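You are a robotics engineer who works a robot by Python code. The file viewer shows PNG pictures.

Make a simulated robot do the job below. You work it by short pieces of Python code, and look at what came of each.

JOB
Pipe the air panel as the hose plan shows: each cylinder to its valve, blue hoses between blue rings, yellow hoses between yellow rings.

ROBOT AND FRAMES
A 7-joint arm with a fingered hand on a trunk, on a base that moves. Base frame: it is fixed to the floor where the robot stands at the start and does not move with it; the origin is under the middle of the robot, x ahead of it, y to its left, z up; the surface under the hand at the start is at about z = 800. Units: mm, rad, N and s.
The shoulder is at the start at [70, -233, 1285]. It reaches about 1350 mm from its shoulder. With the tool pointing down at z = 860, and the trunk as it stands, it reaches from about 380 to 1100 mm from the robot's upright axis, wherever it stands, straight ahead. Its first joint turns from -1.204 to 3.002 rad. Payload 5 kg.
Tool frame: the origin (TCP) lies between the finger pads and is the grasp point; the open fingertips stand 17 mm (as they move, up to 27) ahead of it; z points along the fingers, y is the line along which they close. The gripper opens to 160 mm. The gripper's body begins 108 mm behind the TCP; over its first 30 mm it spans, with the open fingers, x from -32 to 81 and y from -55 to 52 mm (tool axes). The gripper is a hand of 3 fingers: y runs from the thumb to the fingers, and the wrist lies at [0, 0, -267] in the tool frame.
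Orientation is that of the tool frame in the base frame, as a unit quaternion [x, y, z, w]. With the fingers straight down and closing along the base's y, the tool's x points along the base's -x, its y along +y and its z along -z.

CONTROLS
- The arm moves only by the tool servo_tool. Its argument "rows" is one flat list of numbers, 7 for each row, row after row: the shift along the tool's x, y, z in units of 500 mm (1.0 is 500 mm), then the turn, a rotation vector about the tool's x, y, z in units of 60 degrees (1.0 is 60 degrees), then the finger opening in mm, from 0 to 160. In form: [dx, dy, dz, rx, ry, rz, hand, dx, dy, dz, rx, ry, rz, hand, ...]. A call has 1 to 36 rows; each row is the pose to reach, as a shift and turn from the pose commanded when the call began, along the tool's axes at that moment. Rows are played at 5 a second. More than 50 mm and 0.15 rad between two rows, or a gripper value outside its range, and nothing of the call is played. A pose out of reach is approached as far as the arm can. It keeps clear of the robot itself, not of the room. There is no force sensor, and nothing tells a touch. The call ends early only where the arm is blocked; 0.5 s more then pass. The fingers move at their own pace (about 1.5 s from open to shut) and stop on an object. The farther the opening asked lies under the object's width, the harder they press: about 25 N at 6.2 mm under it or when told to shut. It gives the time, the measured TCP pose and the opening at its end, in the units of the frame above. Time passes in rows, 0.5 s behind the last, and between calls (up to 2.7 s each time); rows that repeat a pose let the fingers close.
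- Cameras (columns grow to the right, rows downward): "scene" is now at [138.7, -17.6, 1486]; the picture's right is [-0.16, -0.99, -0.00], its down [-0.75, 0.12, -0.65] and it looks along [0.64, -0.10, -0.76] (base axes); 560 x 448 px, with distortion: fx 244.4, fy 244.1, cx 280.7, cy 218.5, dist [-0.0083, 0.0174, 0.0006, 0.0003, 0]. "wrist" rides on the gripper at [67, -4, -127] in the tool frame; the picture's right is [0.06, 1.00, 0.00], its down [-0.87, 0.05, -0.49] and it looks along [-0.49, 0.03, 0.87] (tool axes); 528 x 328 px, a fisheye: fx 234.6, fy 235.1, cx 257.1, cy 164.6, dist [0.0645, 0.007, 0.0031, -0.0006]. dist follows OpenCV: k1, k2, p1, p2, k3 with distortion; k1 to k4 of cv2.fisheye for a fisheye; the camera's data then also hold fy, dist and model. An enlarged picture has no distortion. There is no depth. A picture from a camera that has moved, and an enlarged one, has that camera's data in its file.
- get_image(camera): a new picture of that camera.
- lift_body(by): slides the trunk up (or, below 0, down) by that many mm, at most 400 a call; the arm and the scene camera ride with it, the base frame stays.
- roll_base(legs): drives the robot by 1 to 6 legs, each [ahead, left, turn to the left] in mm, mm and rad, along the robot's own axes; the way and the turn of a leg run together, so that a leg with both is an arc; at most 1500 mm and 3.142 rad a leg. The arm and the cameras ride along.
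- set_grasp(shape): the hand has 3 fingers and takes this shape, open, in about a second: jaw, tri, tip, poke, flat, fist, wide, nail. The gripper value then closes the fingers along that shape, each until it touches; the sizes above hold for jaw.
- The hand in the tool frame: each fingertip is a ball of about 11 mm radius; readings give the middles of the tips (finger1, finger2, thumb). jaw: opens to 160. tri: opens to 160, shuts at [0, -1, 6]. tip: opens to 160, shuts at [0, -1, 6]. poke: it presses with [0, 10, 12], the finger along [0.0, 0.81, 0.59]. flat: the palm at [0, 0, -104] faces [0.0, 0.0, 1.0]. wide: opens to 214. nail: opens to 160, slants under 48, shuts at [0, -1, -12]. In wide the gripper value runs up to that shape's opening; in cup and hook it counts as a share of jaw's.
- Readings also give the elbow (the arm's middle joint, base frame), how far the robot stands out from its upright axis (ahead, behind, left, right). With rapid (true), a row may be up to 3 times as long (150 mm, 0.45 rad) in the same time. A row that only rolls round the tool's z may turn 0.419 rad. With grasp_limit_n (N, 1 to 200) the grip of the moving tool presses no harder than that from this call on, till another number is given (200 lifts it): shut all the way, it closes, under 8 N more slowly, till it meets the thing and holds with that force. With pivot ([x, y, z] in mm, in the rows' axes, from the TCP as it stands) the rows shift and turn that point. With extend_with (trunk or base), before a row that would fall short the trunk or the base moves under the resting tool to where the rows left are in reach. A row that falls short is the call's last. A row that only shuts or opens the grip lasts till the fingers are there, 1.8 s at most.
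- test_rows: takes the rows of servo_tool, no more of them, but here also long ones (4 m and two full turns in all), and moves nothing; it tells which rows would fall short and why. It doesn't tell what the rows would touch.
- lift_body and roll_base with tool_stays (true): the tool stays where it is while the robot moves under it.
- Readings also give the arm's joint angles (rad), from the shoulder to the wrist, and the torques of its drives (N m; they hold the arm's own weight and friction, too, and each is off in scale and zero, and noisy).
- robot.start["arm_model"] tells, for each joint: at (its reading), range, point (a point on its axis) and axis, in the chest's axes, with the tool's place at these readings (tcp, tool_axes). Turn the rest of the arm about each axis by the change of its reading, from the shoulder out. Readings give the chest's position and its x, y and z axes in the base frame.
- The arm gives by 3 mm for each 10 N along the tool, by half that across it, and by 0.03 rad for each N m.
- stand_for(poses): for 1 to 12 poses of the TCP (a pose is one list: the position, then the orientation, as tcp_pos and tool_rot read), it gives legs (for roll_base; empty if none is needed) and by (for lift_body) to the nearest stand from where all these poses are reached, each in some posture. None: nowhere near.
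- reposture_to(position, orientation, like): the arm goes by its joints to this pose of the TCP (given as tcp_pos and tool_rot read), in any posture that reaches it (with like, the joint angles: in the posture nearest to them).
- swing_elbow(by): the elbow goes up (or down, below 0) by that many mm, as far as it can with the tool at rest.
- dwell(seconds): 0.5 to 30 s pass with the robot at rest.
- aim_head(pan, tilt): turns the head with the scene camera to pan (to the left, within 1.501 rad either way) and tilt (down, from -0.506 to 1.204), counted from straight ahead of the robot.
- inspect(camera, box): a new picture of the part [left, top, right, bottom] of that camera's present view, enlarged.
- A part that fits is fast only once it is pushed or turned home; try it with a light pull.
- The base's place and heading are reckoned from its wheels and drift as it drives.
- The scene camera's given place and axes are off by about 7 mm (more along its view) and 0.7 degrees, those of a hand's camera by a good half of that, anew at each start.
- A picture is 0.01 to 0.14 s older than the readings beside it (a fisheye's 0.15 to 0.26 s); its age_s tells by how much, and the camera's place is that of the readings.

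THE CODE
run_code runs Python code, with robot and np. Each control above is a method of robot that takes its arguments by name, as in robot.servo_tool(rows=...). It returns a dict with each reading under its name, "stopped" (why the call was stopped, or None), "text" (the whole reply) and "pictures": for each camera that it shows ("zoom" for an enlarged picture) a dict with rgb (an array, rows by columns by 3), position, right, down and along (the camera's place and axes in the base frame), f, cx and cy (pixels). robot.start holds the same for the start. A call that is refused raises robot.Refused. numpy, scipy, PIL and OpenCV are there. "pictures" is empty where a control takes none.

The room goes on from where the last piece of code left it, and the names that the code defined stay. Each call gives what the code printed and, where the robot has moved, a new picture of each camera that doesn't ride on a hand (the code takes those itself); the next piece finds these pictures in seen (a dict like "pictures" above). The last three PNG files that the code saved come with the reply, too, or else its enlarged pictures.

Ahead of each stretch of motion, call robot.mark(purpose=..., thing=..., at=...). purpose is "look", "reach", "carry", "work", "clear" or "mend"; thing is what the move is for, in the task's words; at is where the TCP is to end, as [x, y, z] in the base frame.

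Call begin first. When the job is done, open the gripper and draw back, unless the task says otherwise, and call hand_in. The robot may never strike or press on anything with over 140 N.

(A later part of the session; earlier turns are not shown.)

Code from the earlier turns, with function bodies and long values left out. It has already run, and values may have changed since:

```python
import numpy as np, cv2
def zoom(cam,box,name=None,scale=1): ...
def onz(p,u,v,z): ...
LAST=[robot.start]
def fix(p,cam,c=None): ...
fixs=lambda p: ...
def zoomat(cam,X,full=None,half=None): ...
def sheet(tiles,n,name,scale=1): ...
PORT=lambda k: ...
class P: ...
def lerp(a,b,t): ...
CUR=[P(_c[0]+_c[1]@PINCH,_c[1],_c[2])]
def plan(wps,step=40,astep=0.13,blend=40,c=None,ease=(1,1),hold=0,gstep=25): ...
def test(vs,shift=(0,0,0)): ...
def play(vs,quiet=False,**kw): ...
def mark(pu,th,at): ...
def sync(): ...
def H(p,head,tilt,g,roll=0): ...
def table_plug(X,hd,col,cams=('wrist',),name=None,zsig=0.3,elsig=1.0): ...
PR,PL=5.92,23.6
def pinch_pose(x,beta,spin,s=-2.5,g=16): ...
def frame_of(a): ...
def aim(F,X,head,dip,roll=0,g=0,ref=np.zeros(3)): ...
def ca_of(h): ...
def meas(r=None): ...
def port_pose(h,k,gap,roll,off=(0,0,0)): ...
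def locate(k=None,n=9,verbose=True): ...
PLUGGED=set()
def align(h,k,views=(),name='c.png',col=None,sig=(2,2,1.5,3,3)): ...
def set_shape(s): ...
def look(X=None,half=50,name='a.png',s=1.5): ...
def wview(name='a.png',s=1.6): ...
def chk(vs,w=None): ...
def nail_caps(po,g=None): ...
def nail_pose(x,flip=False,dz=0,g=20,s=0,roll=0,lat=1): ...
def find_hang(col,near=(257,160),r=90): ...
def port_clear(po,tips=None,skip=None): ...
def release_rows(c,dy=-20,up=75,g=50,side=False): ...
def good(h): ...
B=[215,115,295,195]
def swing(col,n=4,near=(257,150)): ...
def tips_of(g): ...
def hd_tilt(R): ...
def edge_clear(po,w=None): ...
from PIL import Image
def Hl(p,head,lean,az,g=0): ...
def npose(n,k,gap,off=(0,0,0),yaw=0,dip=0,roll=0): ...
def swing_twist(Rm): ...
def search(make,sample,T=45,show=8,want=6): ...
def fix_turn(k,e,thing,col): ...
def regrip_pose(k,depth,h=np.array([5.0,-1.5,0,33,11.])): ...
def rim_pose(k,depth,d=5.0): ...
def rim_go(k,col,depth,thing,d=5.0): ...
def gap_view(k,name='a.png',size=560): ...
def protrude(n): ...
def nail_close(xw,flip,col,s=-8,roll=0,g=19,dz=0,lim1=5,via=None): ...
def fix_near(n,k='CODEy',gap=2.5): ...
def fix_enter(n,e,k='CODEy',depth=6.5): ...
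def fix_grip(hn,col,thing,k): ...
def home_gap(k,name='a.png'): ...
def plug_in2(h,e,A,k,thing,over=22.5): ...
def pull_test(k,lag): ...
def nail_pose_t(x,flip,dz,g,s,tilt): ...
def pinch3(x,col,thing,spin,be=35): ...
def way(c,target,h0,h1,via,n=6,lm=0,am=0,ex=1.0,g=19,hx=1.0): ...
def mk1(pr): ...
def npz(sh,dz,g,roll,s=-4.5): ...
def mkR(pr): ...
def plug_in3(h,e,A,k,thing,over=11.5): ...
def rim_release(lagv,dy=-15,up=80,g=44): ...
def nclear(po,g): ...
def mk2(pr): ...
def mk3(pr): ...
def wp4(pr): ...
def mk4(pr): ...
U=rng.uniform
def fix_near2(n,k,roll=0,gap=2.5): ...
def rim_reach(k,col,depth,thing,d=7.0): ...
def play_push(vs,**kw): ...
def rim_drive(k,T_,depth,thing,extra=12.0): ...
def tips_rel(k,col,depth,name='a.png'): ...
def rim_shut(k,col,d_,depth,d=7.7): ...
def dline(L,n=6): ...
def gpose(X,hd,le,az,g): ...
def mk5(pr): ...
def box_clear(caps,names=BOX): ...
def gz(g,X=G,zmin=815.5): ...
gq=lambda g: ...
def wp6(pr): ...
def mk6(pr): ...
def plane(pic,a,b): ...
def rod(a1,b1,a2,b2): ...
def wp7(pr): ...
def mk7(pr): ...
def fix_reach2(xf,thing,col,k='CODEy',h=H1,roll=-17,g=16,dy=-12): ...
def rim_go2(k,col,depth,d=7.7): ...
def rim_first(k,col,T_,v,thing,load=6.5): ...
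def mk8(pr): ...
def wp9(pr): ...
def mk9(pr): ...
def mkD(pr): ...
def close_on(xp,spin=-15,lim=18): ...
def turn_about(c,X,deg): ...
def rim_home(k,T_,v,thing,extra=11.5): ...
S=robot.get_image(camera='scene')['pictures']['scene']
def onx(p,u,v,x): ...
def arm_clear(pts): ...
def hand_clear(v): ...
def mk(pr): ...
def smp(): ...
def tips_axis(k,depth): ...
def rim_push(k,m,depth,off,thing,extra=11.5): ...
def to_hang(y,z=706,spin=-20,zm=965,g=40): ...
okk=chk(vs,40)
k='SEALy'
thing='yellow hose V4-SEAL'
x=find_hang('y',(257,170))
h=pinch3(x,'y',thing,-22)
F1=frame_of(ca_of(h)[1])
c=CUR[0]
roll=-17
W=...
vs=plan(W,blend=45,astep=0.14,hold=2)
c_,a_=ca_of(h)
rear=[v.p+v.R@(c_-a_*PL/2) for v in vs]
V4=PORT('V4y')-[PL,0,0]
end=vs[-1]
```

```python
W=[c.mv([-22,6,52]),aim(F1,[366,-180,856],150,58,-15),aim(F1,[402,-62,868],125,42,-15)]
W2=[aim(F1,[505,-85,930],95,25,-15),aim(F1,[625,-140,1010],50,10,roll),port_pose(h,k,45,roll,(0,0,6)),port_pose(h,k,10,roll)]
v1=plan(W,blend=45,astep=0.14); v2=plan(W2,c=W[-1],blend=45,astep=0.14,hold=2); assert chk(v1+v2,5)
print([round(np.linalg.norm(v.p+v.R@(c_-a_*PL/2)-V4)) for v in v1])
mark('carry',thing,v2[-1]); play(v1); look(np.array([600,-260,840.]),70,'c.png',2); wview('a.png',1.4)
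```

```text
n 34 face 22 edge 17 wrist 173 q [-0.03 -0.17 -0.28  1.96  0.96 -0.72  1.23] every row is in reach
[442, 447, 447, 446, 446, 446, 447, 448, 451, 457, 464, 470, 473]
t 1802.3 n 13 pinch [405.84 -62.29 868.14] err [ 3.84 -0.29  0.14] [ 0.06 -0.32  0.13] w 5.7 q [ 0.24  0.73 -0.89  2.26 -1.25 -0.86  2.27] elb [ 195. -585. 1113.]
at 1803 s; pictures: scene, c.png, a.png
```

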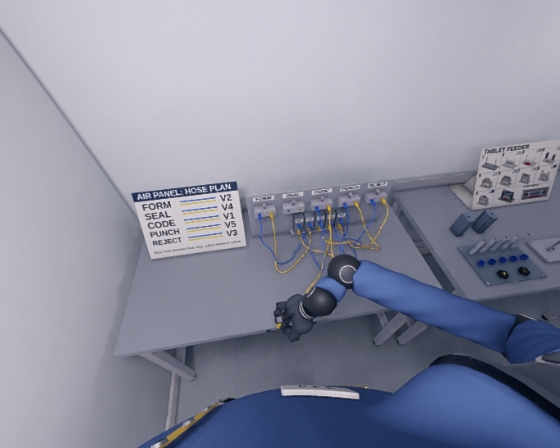

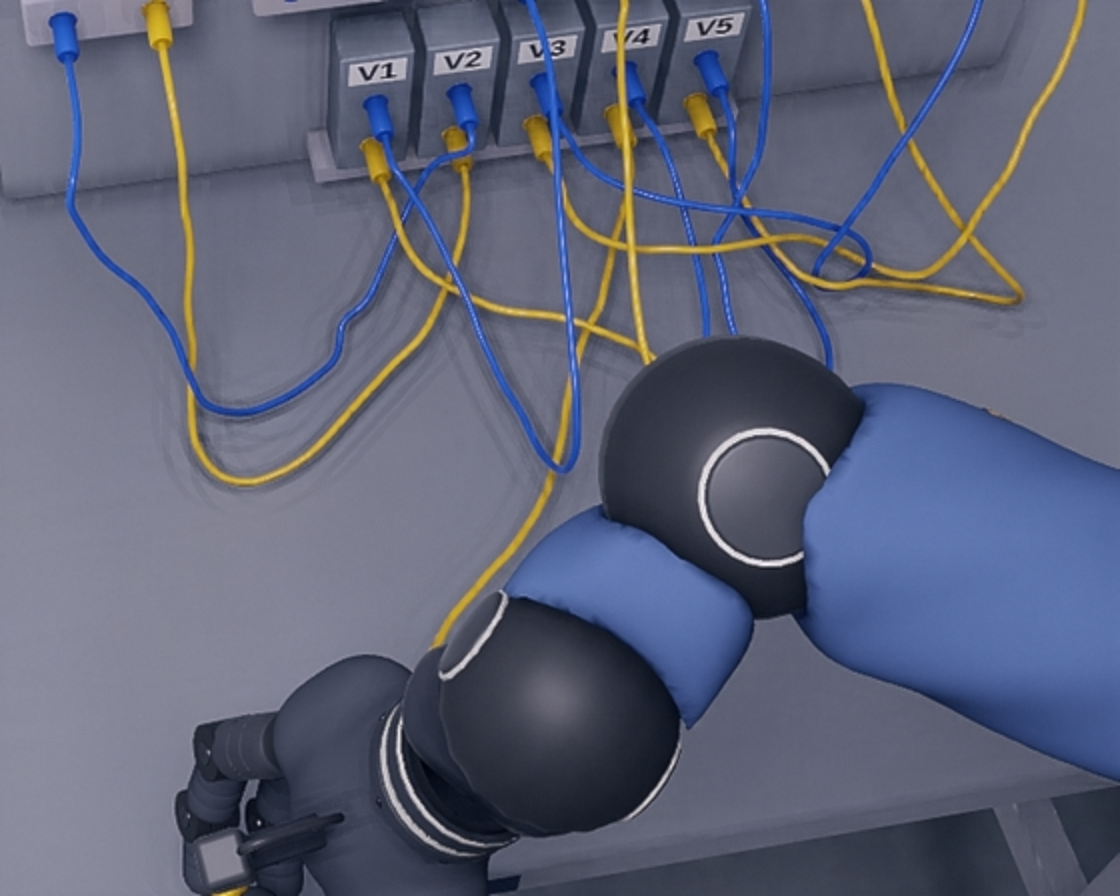

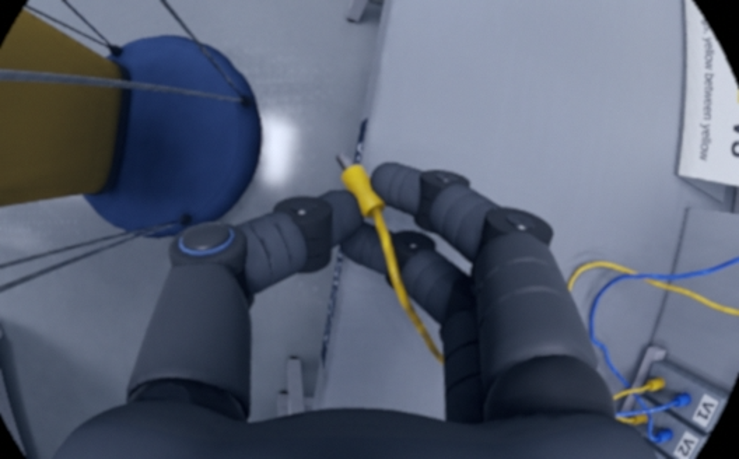

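```python
assert chk(v2,5); play(v2); h,e,A=align(h,k,name='a.png'); wview('b.png',1.6); look(np.array([620,-280,840.]),70,'c.png',1.6)
```

```text
n 21 face 22 edge 52 wrist 203 q [ 0.06  0.08 -0.52  1.95  1.2  -0.84  1.35] every row is in reach
t 1810.4 n 21 pinch [ 763.07 -192.55  984.01] err [2.48 1.41 1.16] [-0.1  -0.25  0.14] w 5.3 q [ 0.05  0.07 -0.52  1.96  1.19 -0.83  1.35] elb [ 132. -261.  976.] 
h [ 3.28 -3.39  0.33 38.27 11.59  0.    0.  ] sd [0.57 0.25 1.06 2.39 1.04] n [31] rms 0.24 tip [ 22.22 -11.09  27.97]
rings ['SEALy', 'SEALb'] hand shift [-0.76 -0.27 -1.32] turn [-0.03  0.07  0.01] rms 0.32
tip - hole [-7.22  1.09  1.33] axis [1.   0.01 0.02]
at 1813 s; pictures: scene, a.png, b.png, c.png
```

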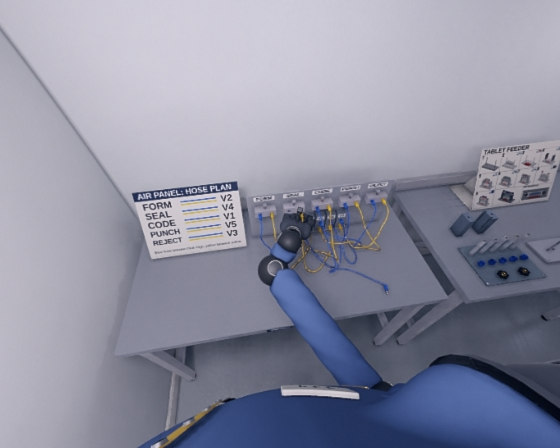

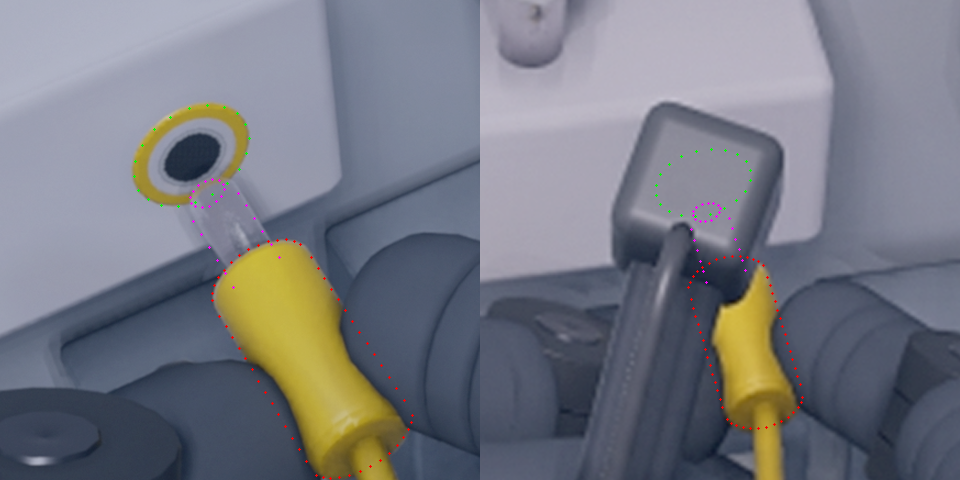

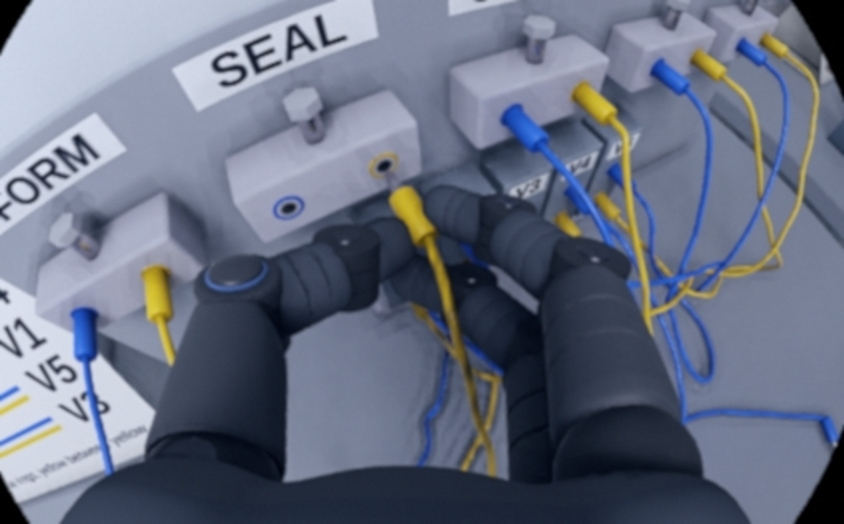

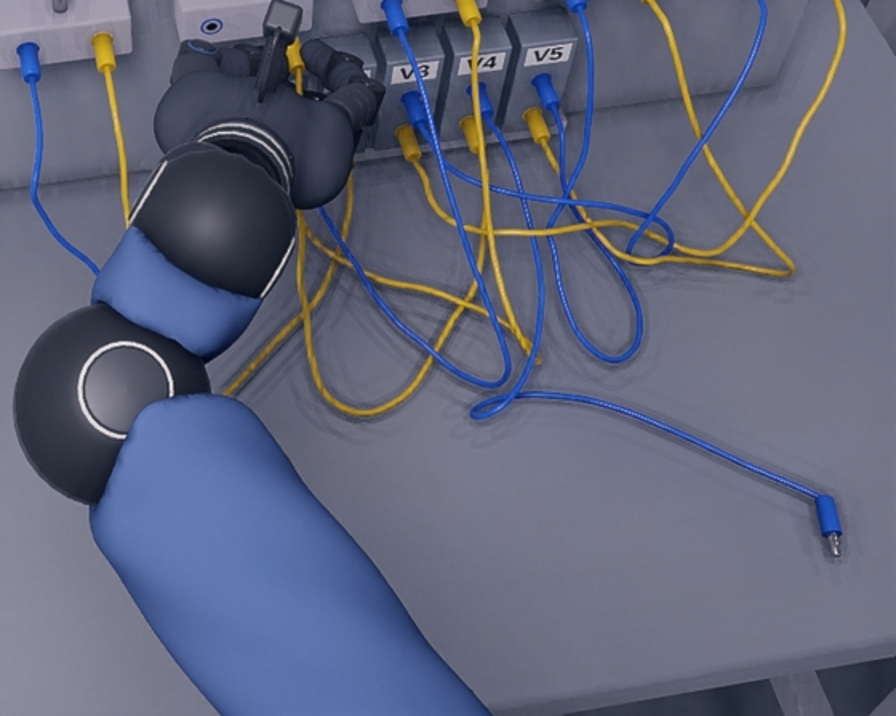

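```python
h,e,okk=plug_in3(h,e,A,k,thing,over=12.5); print(okk,e,LAST[0]['fingertips']); pt,Rt,_=locate(k,verbose=False); print('cmd-true',CUR[0].p-pt)
```

```text
h [ 3.02 -3.46  0.39 38.67 11.86  0.    0.  ] sd [0.33 0.18 0.52 1.47 0.73] n [31] rms 0.24 tip [ 22.22 -11.15  27.58]
rings ['SEALy', 'SEALb'] hand shift [-0.53 -1.33 -0.88] turn [-0.06  0.04 -0.02] rms 0.34
tip - hole [-2.17 -0.79  0.2 ] axis [1.   0.   0.02]
entered: moved [ 5.35  1.24 -0.01] of 7.7
h [ 2.67 -3.7   0.35 37.92 11.5  -0.   -0.  ] sd [0.36 0.2  0.53 1.56 0.77] n [31] rms 0.39 tip [ 21.97 -10.54  27.59]
rings ['SEALb'] hand shift [-0.69 -0.83 -0.83] turn [-0.03  0.05 -0.02] rms 0.32
tip - hole [ 2.62  0.33 -0.12] axis [ 1.   -0.01  0.  ]
h [ 1.92 -4.51  0.19 36.96 13.37 -0.   -0.  ] sd [0.36 0.18 0.55 1.62 0.71] n [31] rms 0.61 tip [ 21.04 -10.04  27.23]
rings ['SEALb'] hand shift [-1.49  0.1  -1.51] turn [-0.    0.09  0.01] rms 0.50
tip - hole [ 9.13  0.16 -0.34] axis [ 1.    0.02 -0.02]
True [ 9.13  0.16 -0.34] [[15.3, 15.8, 7.5], [-14.5, 3.9, 2.1], [-0.3, -7.1, 1.6]]
cmd-true [ 2.77 -0.91 -0.61]
at 1819 s; pictures: scene, c.png, b.png
```

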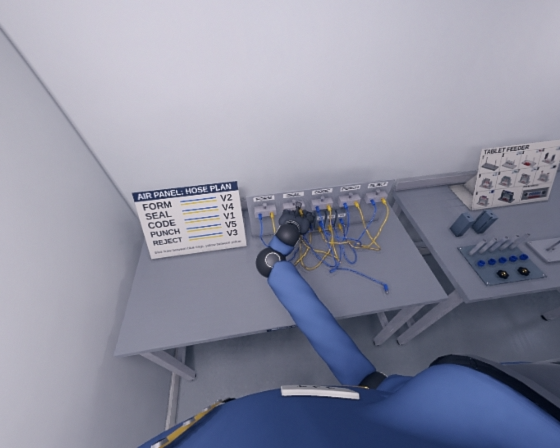

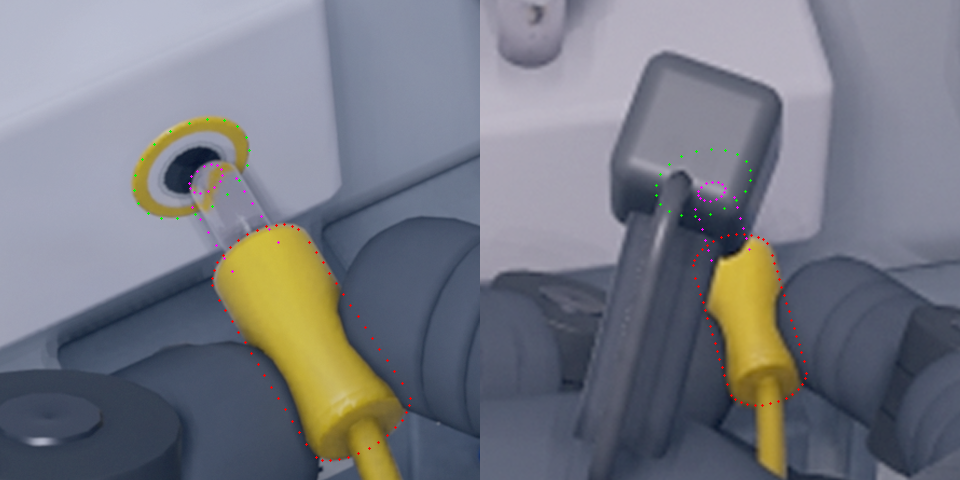

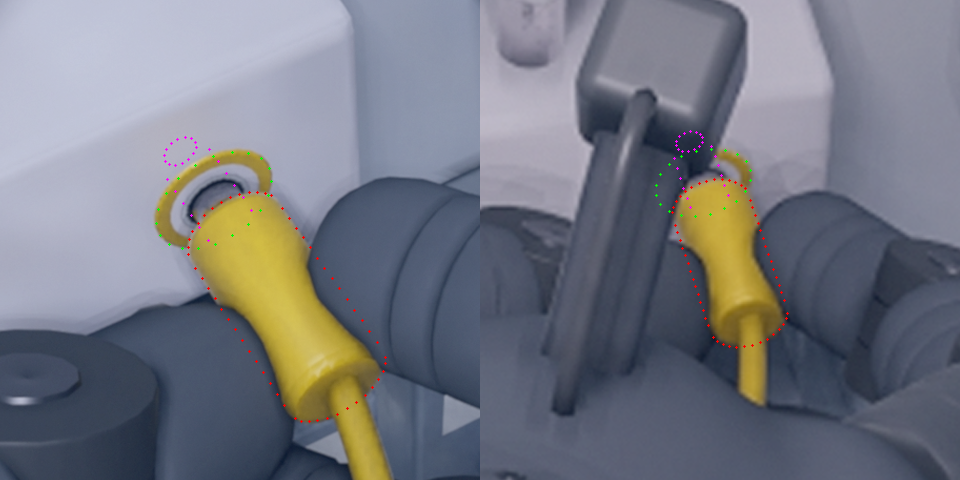

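```python
c=CUR[0]; Xp=PORT(k)+[3,0,0]+(c.p-pt); g=turn_about(c,Xp,-1.8).mv([0,0.7,0.3]); mark('work',thing,g.mv([5,0,0]))
play([lerp(c,g,0.6),g.mv([1,0,0]),g.mv([3,0,0]),g.mv([3,0,0])],quiet=True); print(home_gap(k),LAST[0]['fingertips'])
```

```text
no rings
grey [0.0, 0.0, 0.0] lag [-0.7  -0.32 -1.31]
0.0 [[15.3, 15.8, 7.5], [-14.5, 3.9, 2.1], [-0.2, -6.1, 1.0]]
at 1820 s; pictures: scene, a.png
```

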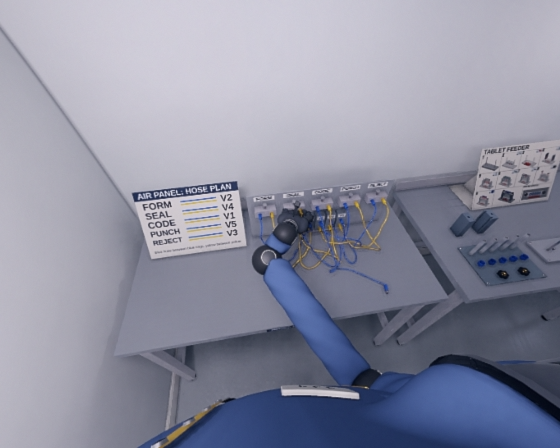

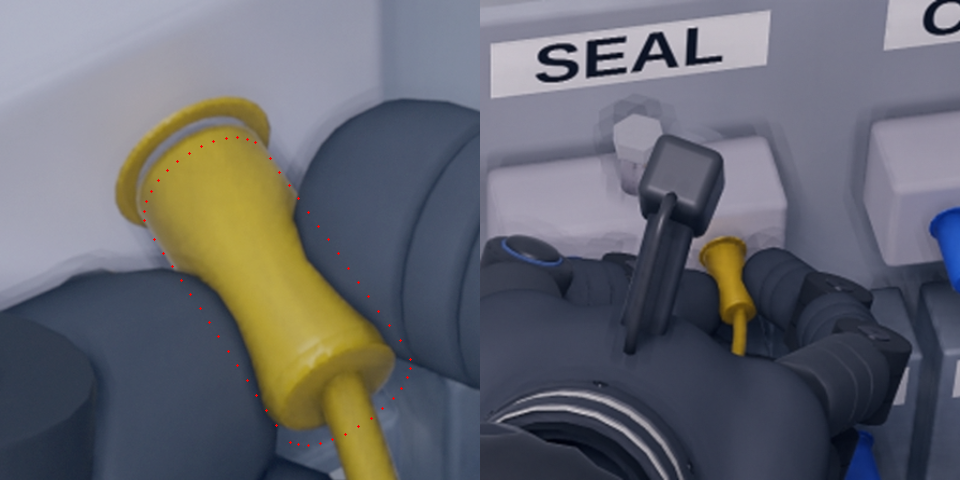

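```python
c=CUR[0]; play_push([c.mv([d,0,0.1*d],g=0) for d in(1.5,3.5,5.5,5.5)]); print(home_gap(k))
```

```text
None 3.6 [[15.2, 17.8, 6.9], [-14.7, 4.3, 3.4], [-0.6, -4.3, 0.9]] err [-2.98  1.28  1.07]
no rings
grey [0.0, 0.0, 0.0] lag [ 2.98 -1.28 -1.07]
0.0
at 1820 s; pictures: scene, a.png
```

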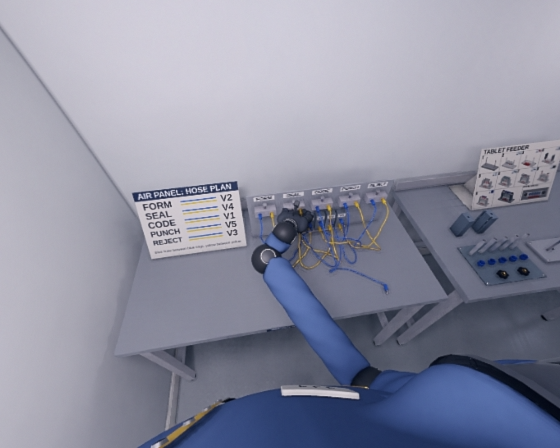

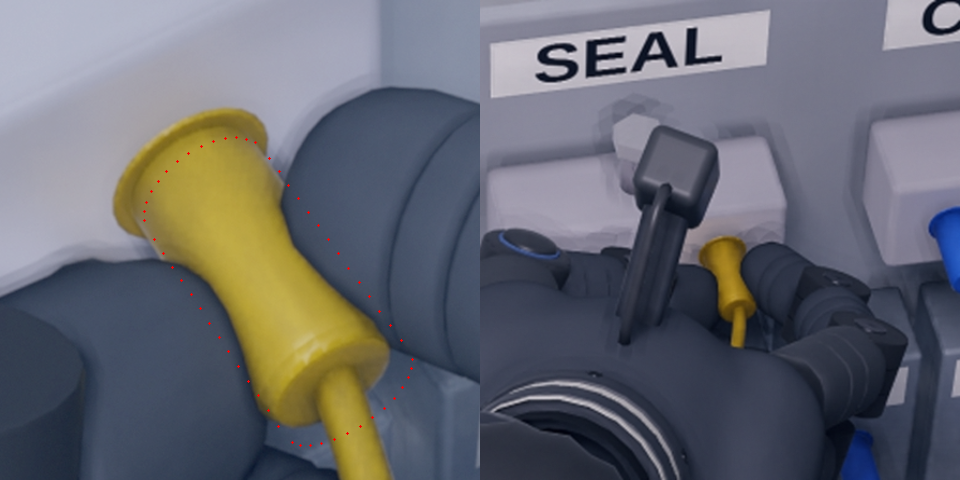

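```python
c=CUR[0]; play_push([c.mv([d,0.5,0.3],g=0) for d in(-3,-6.5,-8.5,-8.5)]); print(home_gap(k))
```

```text
None 3.2 [[14.8, 16.3, 7.3], [-14.7, 4.3, 3.4], [0.7, -6.0, 1.8]] err [ 3.11  1.84 -0.36]
no rings
grey [0.0, 0.0, 0.0] lag [-3.11 -1.84  0.36]
0.0
at 1821 s; pictures: scene, a.png
```

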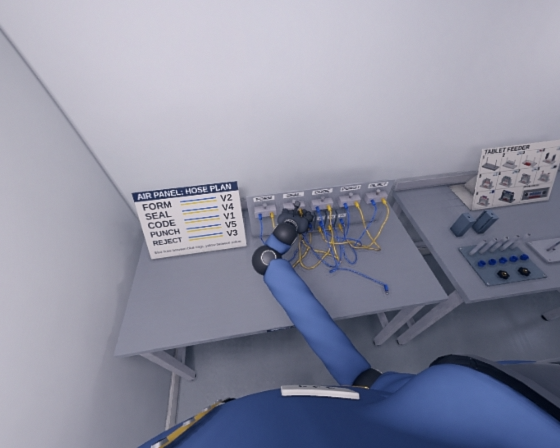

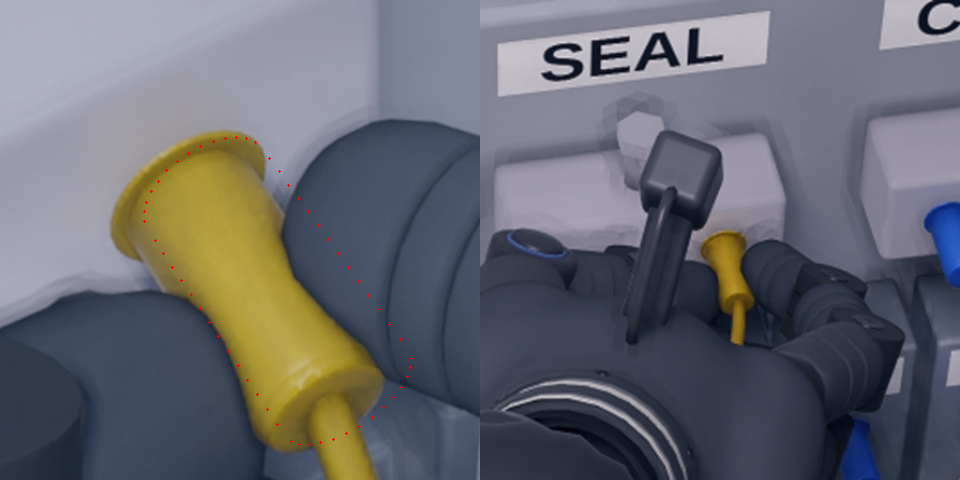

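```python
PLUGGED.add(k); c=CUR[0].mv([3,0.5,0]); rel=release_rows(c,dy=-14,up=70,g=40)
print([port_clear(v,tips_of(v.g),skip=k) for v in rel]); t=test(rel); print(t); assert t.startswith('every')
mark('clear',thing,rel[-1]); play(rel,grasp_limit_n=40); print(home_gap(k))
ZC=fixs(zoomat('scene',np.array([590,-295,810.]),half=16)); Image.fromarray(ZC['rgb']).resize((896,717),Image.BICUBIC).save('b.png')
xB=table_plug(np.array([490,-490,807.5]),188,'b',cams=('scene',),name='c.png'); print(xB)
```

```text
[{}, {}, {}, {}, {}, {}, {}]
every row is in reach
t 1823.1 n 7 pinch [ 740.33 -206.38 1053.82] err [-0.25 -0.76  1.05] [-0.32 -0.26  0.34] w 39.6 q [ 0.05 -0.1  -0.4   2.1   1.3  -0.81  0.99] elb [ 130. -167.  979.] 
no rings
grey [0.0, 0.0, 0.0] lag [ 0.25  0.76 -1.05]
0.0
plug [ 492.29 -490.41  807.48  165.99    0.98] [46] 0.84
[ 492.29 -490.41  807.48  165.99    0.98]
at 1823 s; pictures: scene, a.png, b.png, c.png
```

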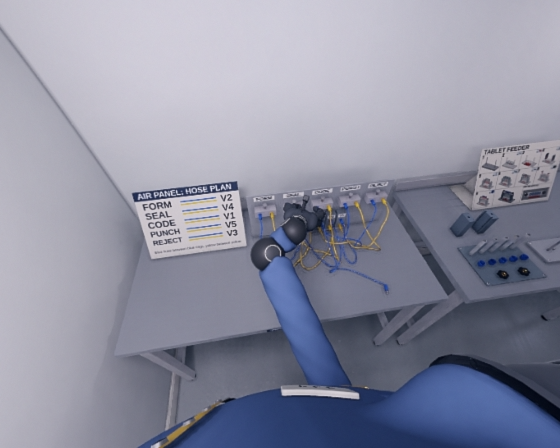

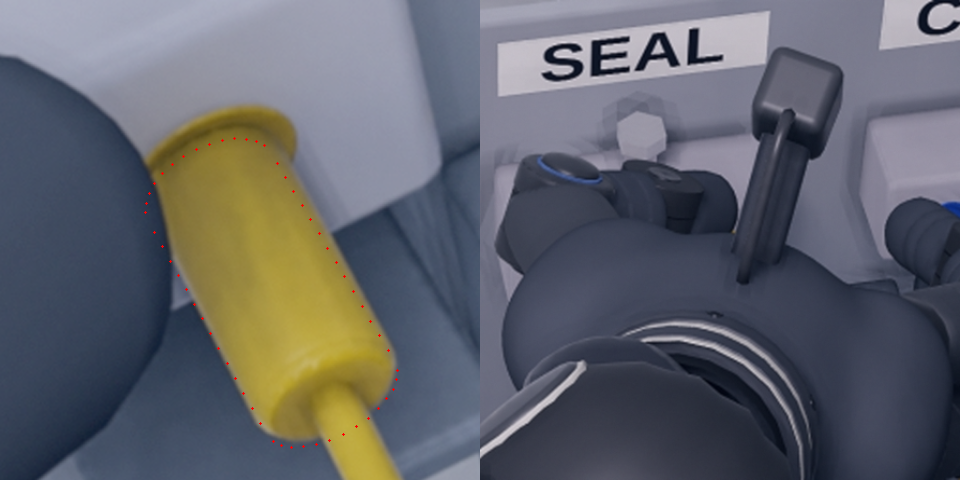

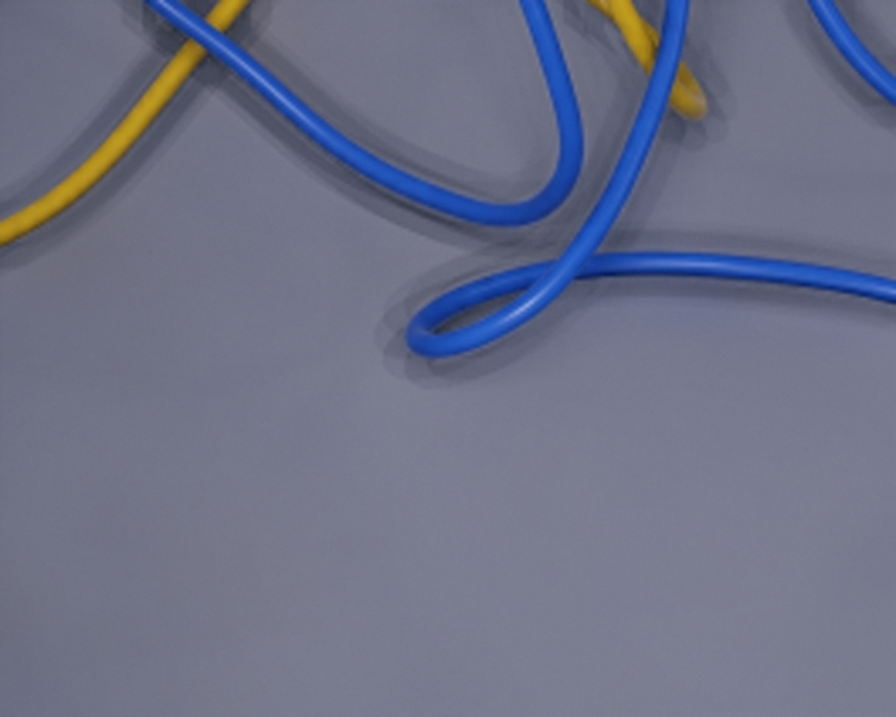

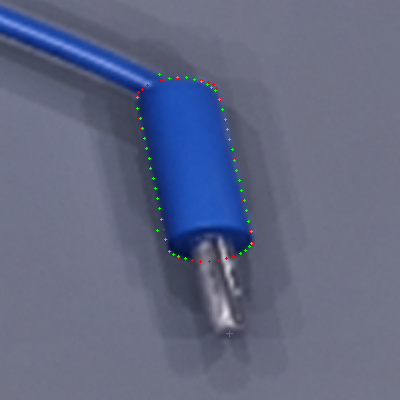

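```python
sync(); k='SEALb'; col='b'; thing='blue hose V4-SEAL'
hov=nail_pose(xB,True,dz=32,g=19,s=8.5)
def mk(pr):
    l1,a1,h1,l2,a2,h2=pr
    return [plan([Hl([650,-310,1035],h1,l1,a1,19),Hl([520,-450,930],h2,l2,a2,19),hov.mv([0,0,25]),hov],c=P(CUR[0].p,CUR[0].R,160),astep=0.14,hold=1)]
for pr in([42,-22,-32,14,-35,-20],[38,-25,-30,10,-40,-18],[45,-15,-30,18,-20,-18]):
    vs=mk(pr)[0]; fut=[hov.mv([0,0,-32]),H(hov.p+[15,-15,-32],25,0,0),H(hov.p+[15,-15,-32],62,0,0)]
    t=test(vs+fut); print(t[:200])
    if t.startswith('every'): break
assert t.startswith('every') and chk(vs,19); print(box_clear(nail_caps(P(CUR[0].p,CUR[0].R,160))))
mark('reach',thing,hov.mv([0,0,-32])); set_shape('nail'); play(vs,grasp_limit_n=18)
xw=table_plug(xB[:3],xB[3],'b',name='b.png'); wview('a.png',1.5)
```

```text
would fall short: row 5, 6, 7, 8, 9, 10, 11, 12, 13, 14, 15, 16, 17, 18, 19, 20 (row 5: the arm would meet the robot's body; short by 21.0 mm and 0.035 rad; another posture of the arm reaches the last
would fall short: row 3, 4, 5, 6, 7, 8, 9, 10, 11, 12, 13, 14, 15, 16, 17, 18, 19, 20 (row 3: the arm would meet the robot's body; short by 12.0 mm and 0.035 rad; another posture of the arm reaches th
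would fall short: row 7, 8, 9, 10, 11, 12, 13, 14, 15, 16, 17, 18, 19, 20 (row 7: the arm would meet the robot's body; short by 22.0 mm and 0.052 rad; another posture of the arm reaches the last pose;
Traceback (most recent call last):
  File "code615", line 10, in <module>
    assert t.startswith('every') and chk(vs,19); print(box_clear(nail_caps(P(CUR[0].p,CUR[0].R,160))))
           ^^^^^^^^^^^^^^^^^^^^^^^^^^^^^^^^^^^^
AssertionError
at 1823 s; pictures: scene
```

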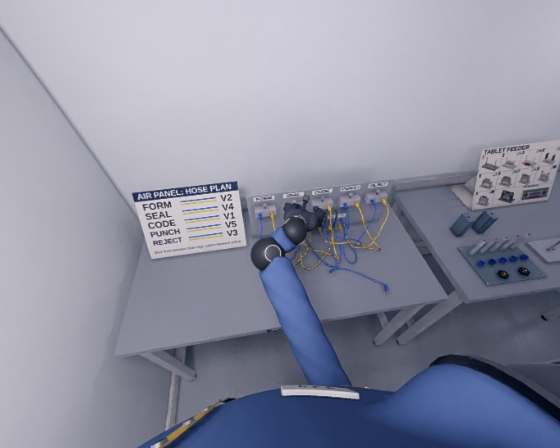

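```python
print(swing_twist(CUR[0].R))
def mk(pr):
    x1,y1,z1,l1,a1,h1,x2,y2,z2,l2,a2,h2=pr
    v1=plan([Hl([x1,y1,z1],h1,l1,a1,19),Hl([x2,y2,z2],h2,l2,a2,19),hov.mv([0,0,25]),hov],c=P(CUR[0].p,CUR[0].R,160),astep=0.14,hold=1)
    return [v1+[hov.mv([0,0,-32]),H(hov.p+[15,-15,-32],25,0,0),H(hov.p+[15,-15,-32],62,0,0)]]
ok=search(mk,lambda:np.array([U(620,690),U(-340,-240),U(1020,1060),U(35,55),U(-15,30),U(-30,20),U(500,570),U(-470,-380),U(890,950),U(10,35),U(-30,40),U(-15,25)]),T=45,want=5)
Image.fromarray(S['rgb'][::4,::4]).save('s.png')
```

```text
(np.float64(-34.24783448188001), np.float64(57.60217036451667), np.float64(-25.1140660472158))
(99, (99, ''), [20], array([ 629.22, -335.05, 1050.94,   39.36,    3.23,   -5.52,  566.12, -399.98,  922.93,   30.22,  -12.56,  -11.56]))
(99, (99, ''), [21], array([ 639.89, -330.73, 1033.01,   37.65,    0.05,    8.37,  511.99, -463.33,  938.46,   33.31,   -1.28,   -6.39]))
(99, (99, ''), [22], array([ 651.11, -307.34, 1039.99,   38.49,    6.63,   -5.19,  521.4 , -397.61,  920.32,   24.87,   36.66,   20.08]))
(99, (99, ''), [22], array([ 665.15, -339.47, 1045.77,   41.1 ,   -3.88,    0.26,  512.33, -403.77,  936.58,   13.45,  -19.36,   22.01]))
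(99, (99, ''), [23], array([ 685.65, -241.43, 1035.29,   35.9 ,   13.55,   17.68,  566.7 , -408.2 ,  912.47,   12.08,    2.33,   11.2 ]))
(14, (14, 'joint 5, 7 at its end '), [23], array([ 681.96, -334.31, 1033.88,   51.11,   17.91,    8.1 ,  533.66, -406.65,  908.25,   31.64,   25.16,   22.69]))
(14, (14, 'joint 5, 7 at its end '), [23], array([ 663.87, -284.27, 1056.56,   51.21,   -9.53,   -2.65,  525.69, -466.3 ,  923.01,   34.39,  -19.83,  -14.8 ]))
(10, (10, 'the arm would meet the'), [23], array([ 673.59, -267.17, 1027.58,   46.39,  -11.59,   15.85,  555.86, -421.87,  939.97,   31.72,   -4.97,   11.92]))
17 tried
at 1823 s; pictures: scene, s.png
```

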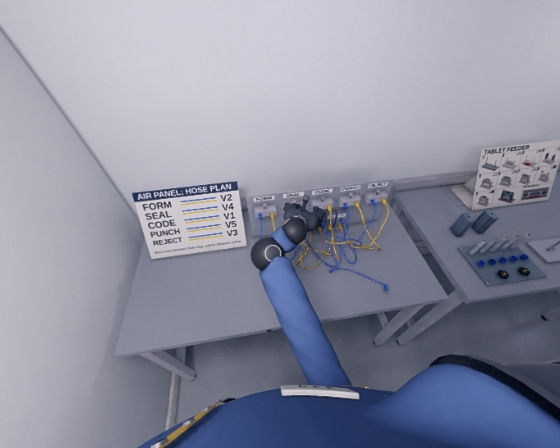

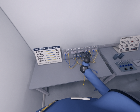

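```python
full=mk(ok[0])[0]; t=test(full); print(t); vs=full[:-3]
assert t.startswith('every') and chk(vs,19); print(box_clear(nail_caps(P(CUR[0].p,CUR[0].R,160))))
mark('reach',thing,hov.mv([0,0,-32])); set_shape('nail'); play(vs,grasp_limit_n=18)
xw=table_plug(xB[:3],xB[3],'b',name='b.png'); Wf=fix(wview('a.png',1.5),'wrist')
```

```text
every row is in reach
n 17 face 47 edge 13 wrist 200 q [-0.17  0.34  0.09  1.95  1.01 -1.98  0.81] every row is in reach
{}
t 1827.7 n 17 pinch [ 482.15 -485.19  829.63] err [-1.64  4.13 -3.27] [ 0.2   0.07 -0.1 ] w 19.3 q [-0.18  0.25  0.17  1.97  0.83 -1.95  0.9 ] elb [   8. -379.  990.] 
plug [ 493.49 -490.51  807.53  166.85   -0.64] [50] 1.37
at 1828 s; pictures: scene, b.png, a.png
```

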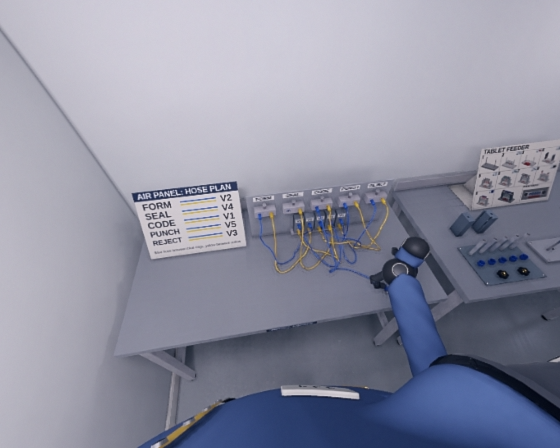

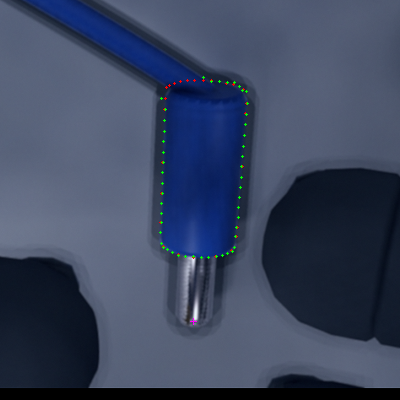

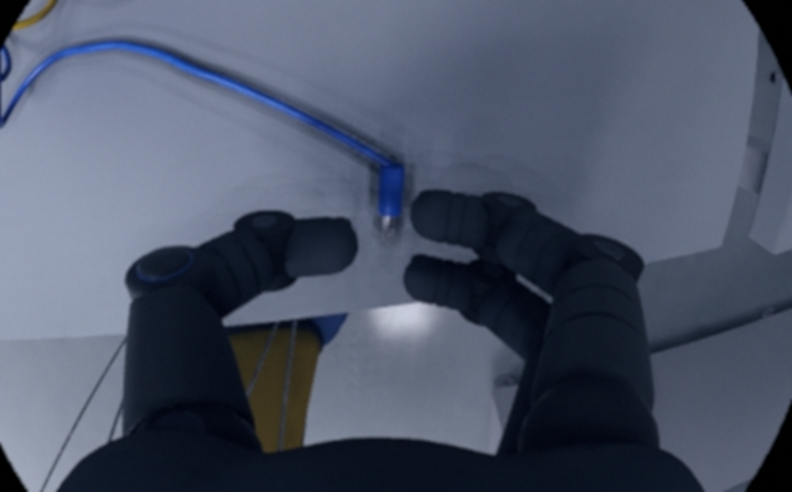

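```python
sync(); a1=onz(Wf,385/1.5,162/1.5,806); a2=onz(Wf,300/1.5,115/1.5,806); hh=np.degrees(np.arctan2(*(a2-a1)[[1,0]])); print('hose leaves toward',hh)
nail_close(xw,True,'b',s=8.5,dz=1.0,lim1=6); wview('a.png',1.5); print(meas()[0])
```

```text
hose leaves toward 48.65847011904371
off [ 0.85 -0.14 -0.08] w 19.3
closed [[14.7, 12.4, -11.7], [-14.5, 10.7, -12.0], [-0.2, -15.2, -13.4]]
firm [[15.0, 12.1, -10.2], [-14.6, 10.7, -11.3], [-0.1, -14.6, -12.9]]
[ 487.05 -490.52  803.22]
at 1832 s; pictures: scene, b.png, a.png
```

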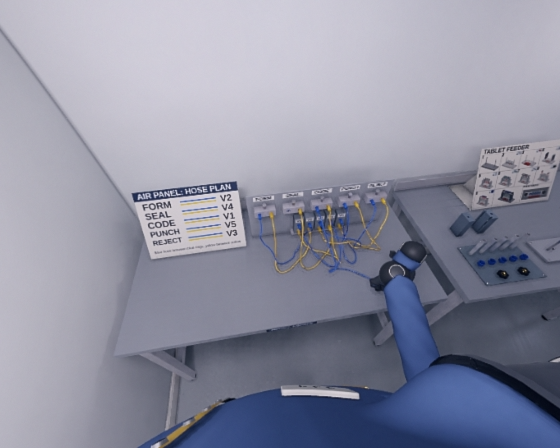

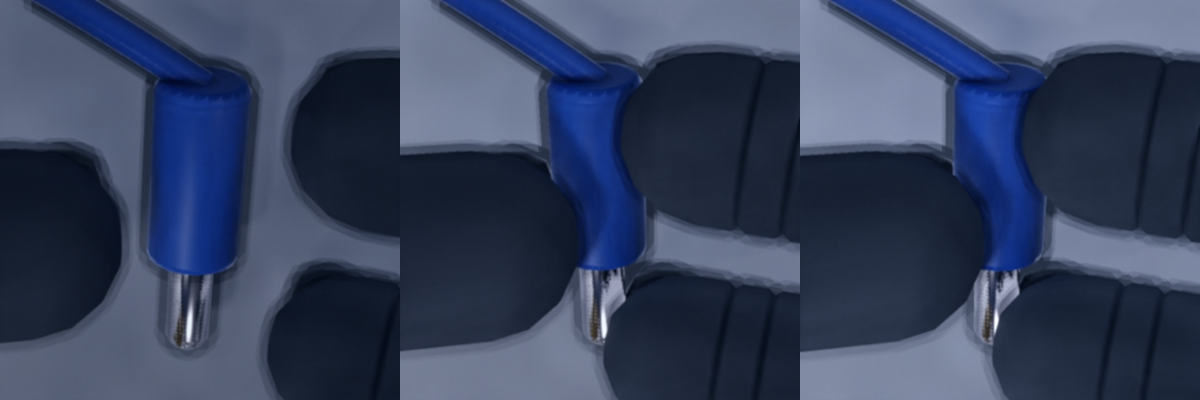

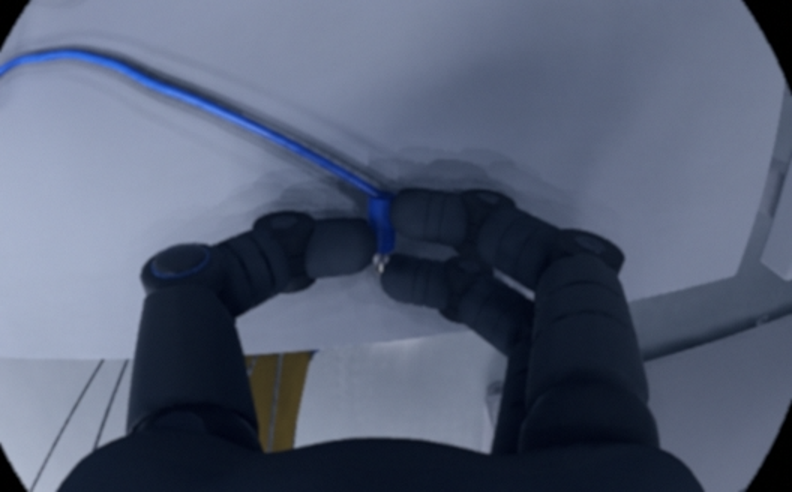

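```python
c=CUR[0].mv([0,0,1.2]); Xr=c.p+c.R[:,0]*20.8
vs=[c]+[turn_about(c,Xr,a_) for a_ in(4,12,20,28,36,44,51,56,58)]; g=vs[-1].mv([0,0,-1.0]); ex=g.R[:,0]
v2=[g,g.mv([0,0,0],g=20),g.mv(ex*2+[0,0,3],g=20),g.mv(ex*9+[0,0,8],g=20),g.mv(ex*15+[0,0,9],g=20),g.mv(ex*16+[0,0,9],g=20)]
t=test(vs+v2); print(t); assert t.startswith('every')
mark('work',thing,g); play(vs); t0=zoom('wrist',B)['rgb']
mark('reach',thing,g.mv(ex*16)); play(v2); t1=zoom('wrist',B)['rgb']; sheet([cv2.resize(t,(400,400)) for t in(t0,t1)],2,'c.png')
X=g.p+ex*9; X[2]=807.4; xw=table_plug(X,225,'b',name='b.png'); Wf=fix(wview('a.png',1.5),'wrist'); p,Rm=meas(); print(Rm.T@(xw[:3]-p),swing_twist(Rm)[0]+180)
```

```text
every row is in reach
t 1834.7 n 10 pinch [ 490.84 -510.46  806.28] err [ 1.33 -1.68  3.31] [ 0.11 -0.02 -0.21] w 1.0 q [-0.13  0.1   0.37  1.92  0.5  -1.86 -0.05] elb [  30. -300.  978.] 
t 1837.2 n 6 pinch [ 502.69 -497.71  813.61] err [ 1.83 -0.21  2.63] [ 0.16 -0.06 -0.26] w 18.2 q [-0.12  0.11  0.34  1.93  0.5  -1.88 -0.01] elb [  36. -309.  975.] 
plug [ 495.2  -503.8   807.38  226.25   -1.01] [52] 1.37
[-9.63 -0.91  6.2 ] 224.58835428038316
at 1837 s; pictures: scene, c.png, b.png, a.png
```

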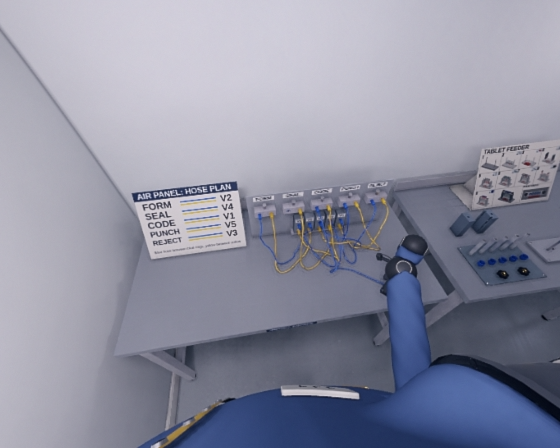

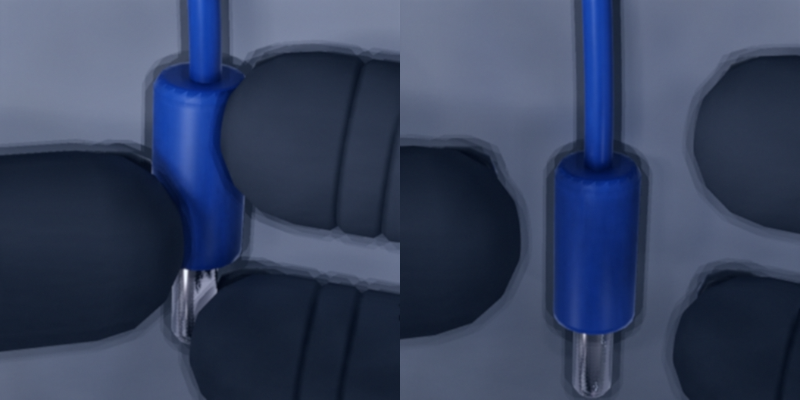

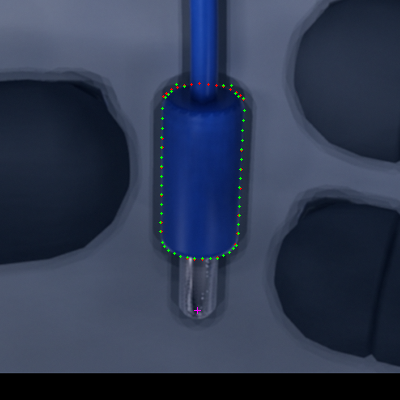

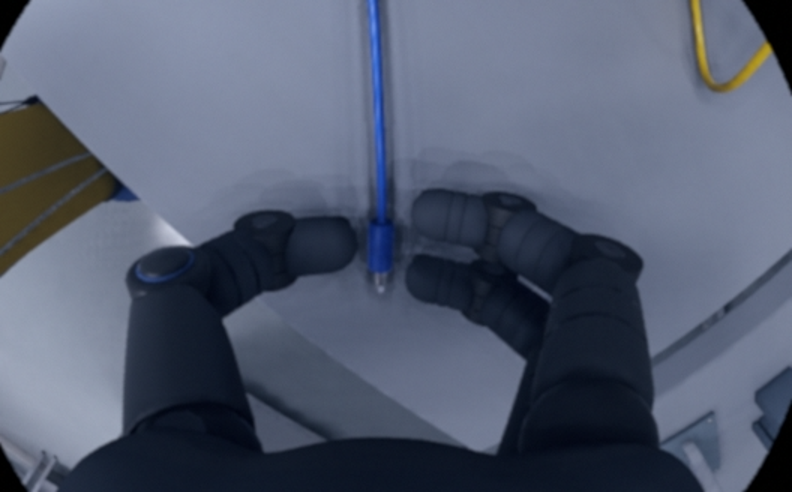

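```python
w0=nail_pose(xw,True,g=19,s=-7.4,dz=0.6); e0=meas()[0]-CUR[0].p; pk=w0.mv(-e0*[0.7,0.7,0.6])
play([lerp(CUR[0],pk,s_) for s_ in(0.4,0.8,1,1)]); t0=zoom('wrist',B)['rgb']; p,Rm=meas(); x2=table_plug(xw[:3],xw[3],'b'); print(p,Rm.T@(x2[:3]-p),'off',p-w0.p)
sheet([cv2.resize(t0,(400,400))],1,'b.png')
```

```text
t 1838.2 n 4 pinch [ 501.16 -499.05  802.5 ] err [ 1.4  -0.05  2.58] [ 0.27  0.05 -0.27] w 18.5 q [-0.12  0.1   0.35  1.91  0.49 -1.86 -0.04] elb [  37. -300.  975.] 
plug [ 495.28 -503.08  807.15  226.23   -2.69] [53] 1.06
[ 501.16 -499.05  802.5 ] [-6.97 -1.45 -4.66] off [0.12 0.1  1.  ]
at 1838 s; pictures: scene, b.png
```

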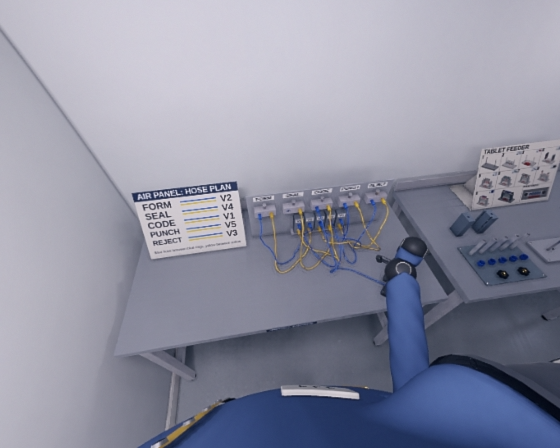

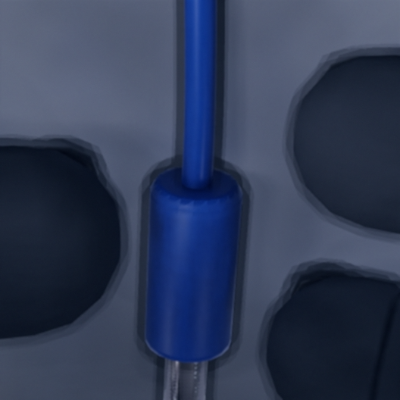

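```python
pk=CUR[0].mv(CUR[0].R@np.array([0.8,0,0]))
play([pk.mv([0,0,0],g=19),pk.mv([0,0,0],g=0)],grasp_limit_n=6,quiet=True); t1=zoom('wrist',B)['rgb']; print('closed',LAST[0]['fingertips'])
play([pk.mv([0,0,0.3],g=0),pk.mv([0,0,0.6],g=0)],grasp_limit_n=12,quiet=True); t2=zoom('wrist',B)['rgb']; print('firm',LAST[0]['fingertips'])
sheet([cv2.resize(t,(400,400)) for t in(t1,t2)],2,'b.png'); pk=CUR[0]
FX=H([742,-154,990],185,0,0); V4=PORT('V4b')-[PL,0,0]; nn=np.array([-6.5,-0.5,-5.4,3,3.])
def wp10(pr):
    l1,a1,h1,z1,x2,l2,a2,h2,z2,x3,l3,a3,h3,l4,a4=pr
    return [pk.mv([0,0,42]),Hl([480,-400,z1],h1,l1,a1),Hl([x2,-240,z2],h2,l2,a2),Hl([x3,-140,1025],h3,l3,a3),Hl([700,-145,1015],182,l4,a4),FX]
def mk10(pr): return [plan(wp10(pr),c=pk,astep=0.145,step=44,blend=60)+[npose(nn,'SEALb',-7,roll=-6)]]
ok=search(mk10,lambda:[U(0,20),U(-60,90),U(70,100),U(900,960),U(470,520),U(0,25),U(20,110),U(110,145),U(960,1020),U(560,620),U(5,25),U(20,100),U(155,175),U(3,14),U(20,80)],T=50,want=4)
```

```text
closed [[15.4, 8.4, -10.7], [-15.1, 11.6, -11.7], [-0.3, -14.1, -13.2]]
firm [[15.1, 7.0, -12.0], [-15.2, 11.8, -10.9], [-0.3, -14.1, -13.2]]
(19, (19, 'joint 6 at its end (1 '), [23], array([ 19.6 ,  -7.91,  92.44, 921.81, 484.53,  13.58,  40.97, 118.55, 963.05, 602.88,  23.43,  20.4 , 160.77,  12.57,  56.06]))
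(15, (15, 'the arm would meet the'), [23], array([  16.89,   -3.16,   94.72,  950.64,  500.99,   21.92,   33.13,  142.8 , 1010.85,  584.24,   20.99,   60.25,  170.82,    6.58,   59.36]))
(14, (14, 'the arm would meet the'), [23], array([  8.72, -16.21,  73.45, 957.17, 510.96,  18.58,  42.63, 138.7 , 971.77, 598.12,   8.24,  56.22, 167.22,  10.91,  75.05]))
(14, (14, 'the arm would meet the'), [23], array([ 10.01, -51.16,  75.88, 952.35, 519.93,  21.06,  34.8 , 138.14, 994.92, 619.69,  10.65,  92.08, 155.32,   5.44,  74.26]))
(13, (13, 'the arm would meet the'), [23], array([  11.43,  -54.08,   94.54,  958.67,  518.88,   20.74,   23.48,  113.97, 1018.73,  592.53,    7.24,   20.38,  157.31,   12.66,   37.96]))
(13, (13, 'the arm would meet the'), [24], array([ 18.82, -33.43,  98.83, 901.32, 477.98,  13.53,  44.35, 135.52, 995.53, 575.02,  14.01,  21.22, 173.12,   3.56,  39.13]))
(13, (13, 'the arm would meet the'), [23], array([  7.19,  12.41,  71.84, 935.5 , 471.21,  21.66,  51.36, 141.09, 968.96, 602.97,  16.71,  65.34, 173.13,   3.95,  75.06]))
(12, (12, 'the arm would meet the'), [22], array([  9.4 , -45.15,  79.99, 925.06, 472.03,  10.81,  29.18, 124.2 , 971.94, 566.1 ,   6.28,  61.18, 155.06,   7.37,  23.62]))
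84 tried
at 1841 s; pictures: scene, b.png
```

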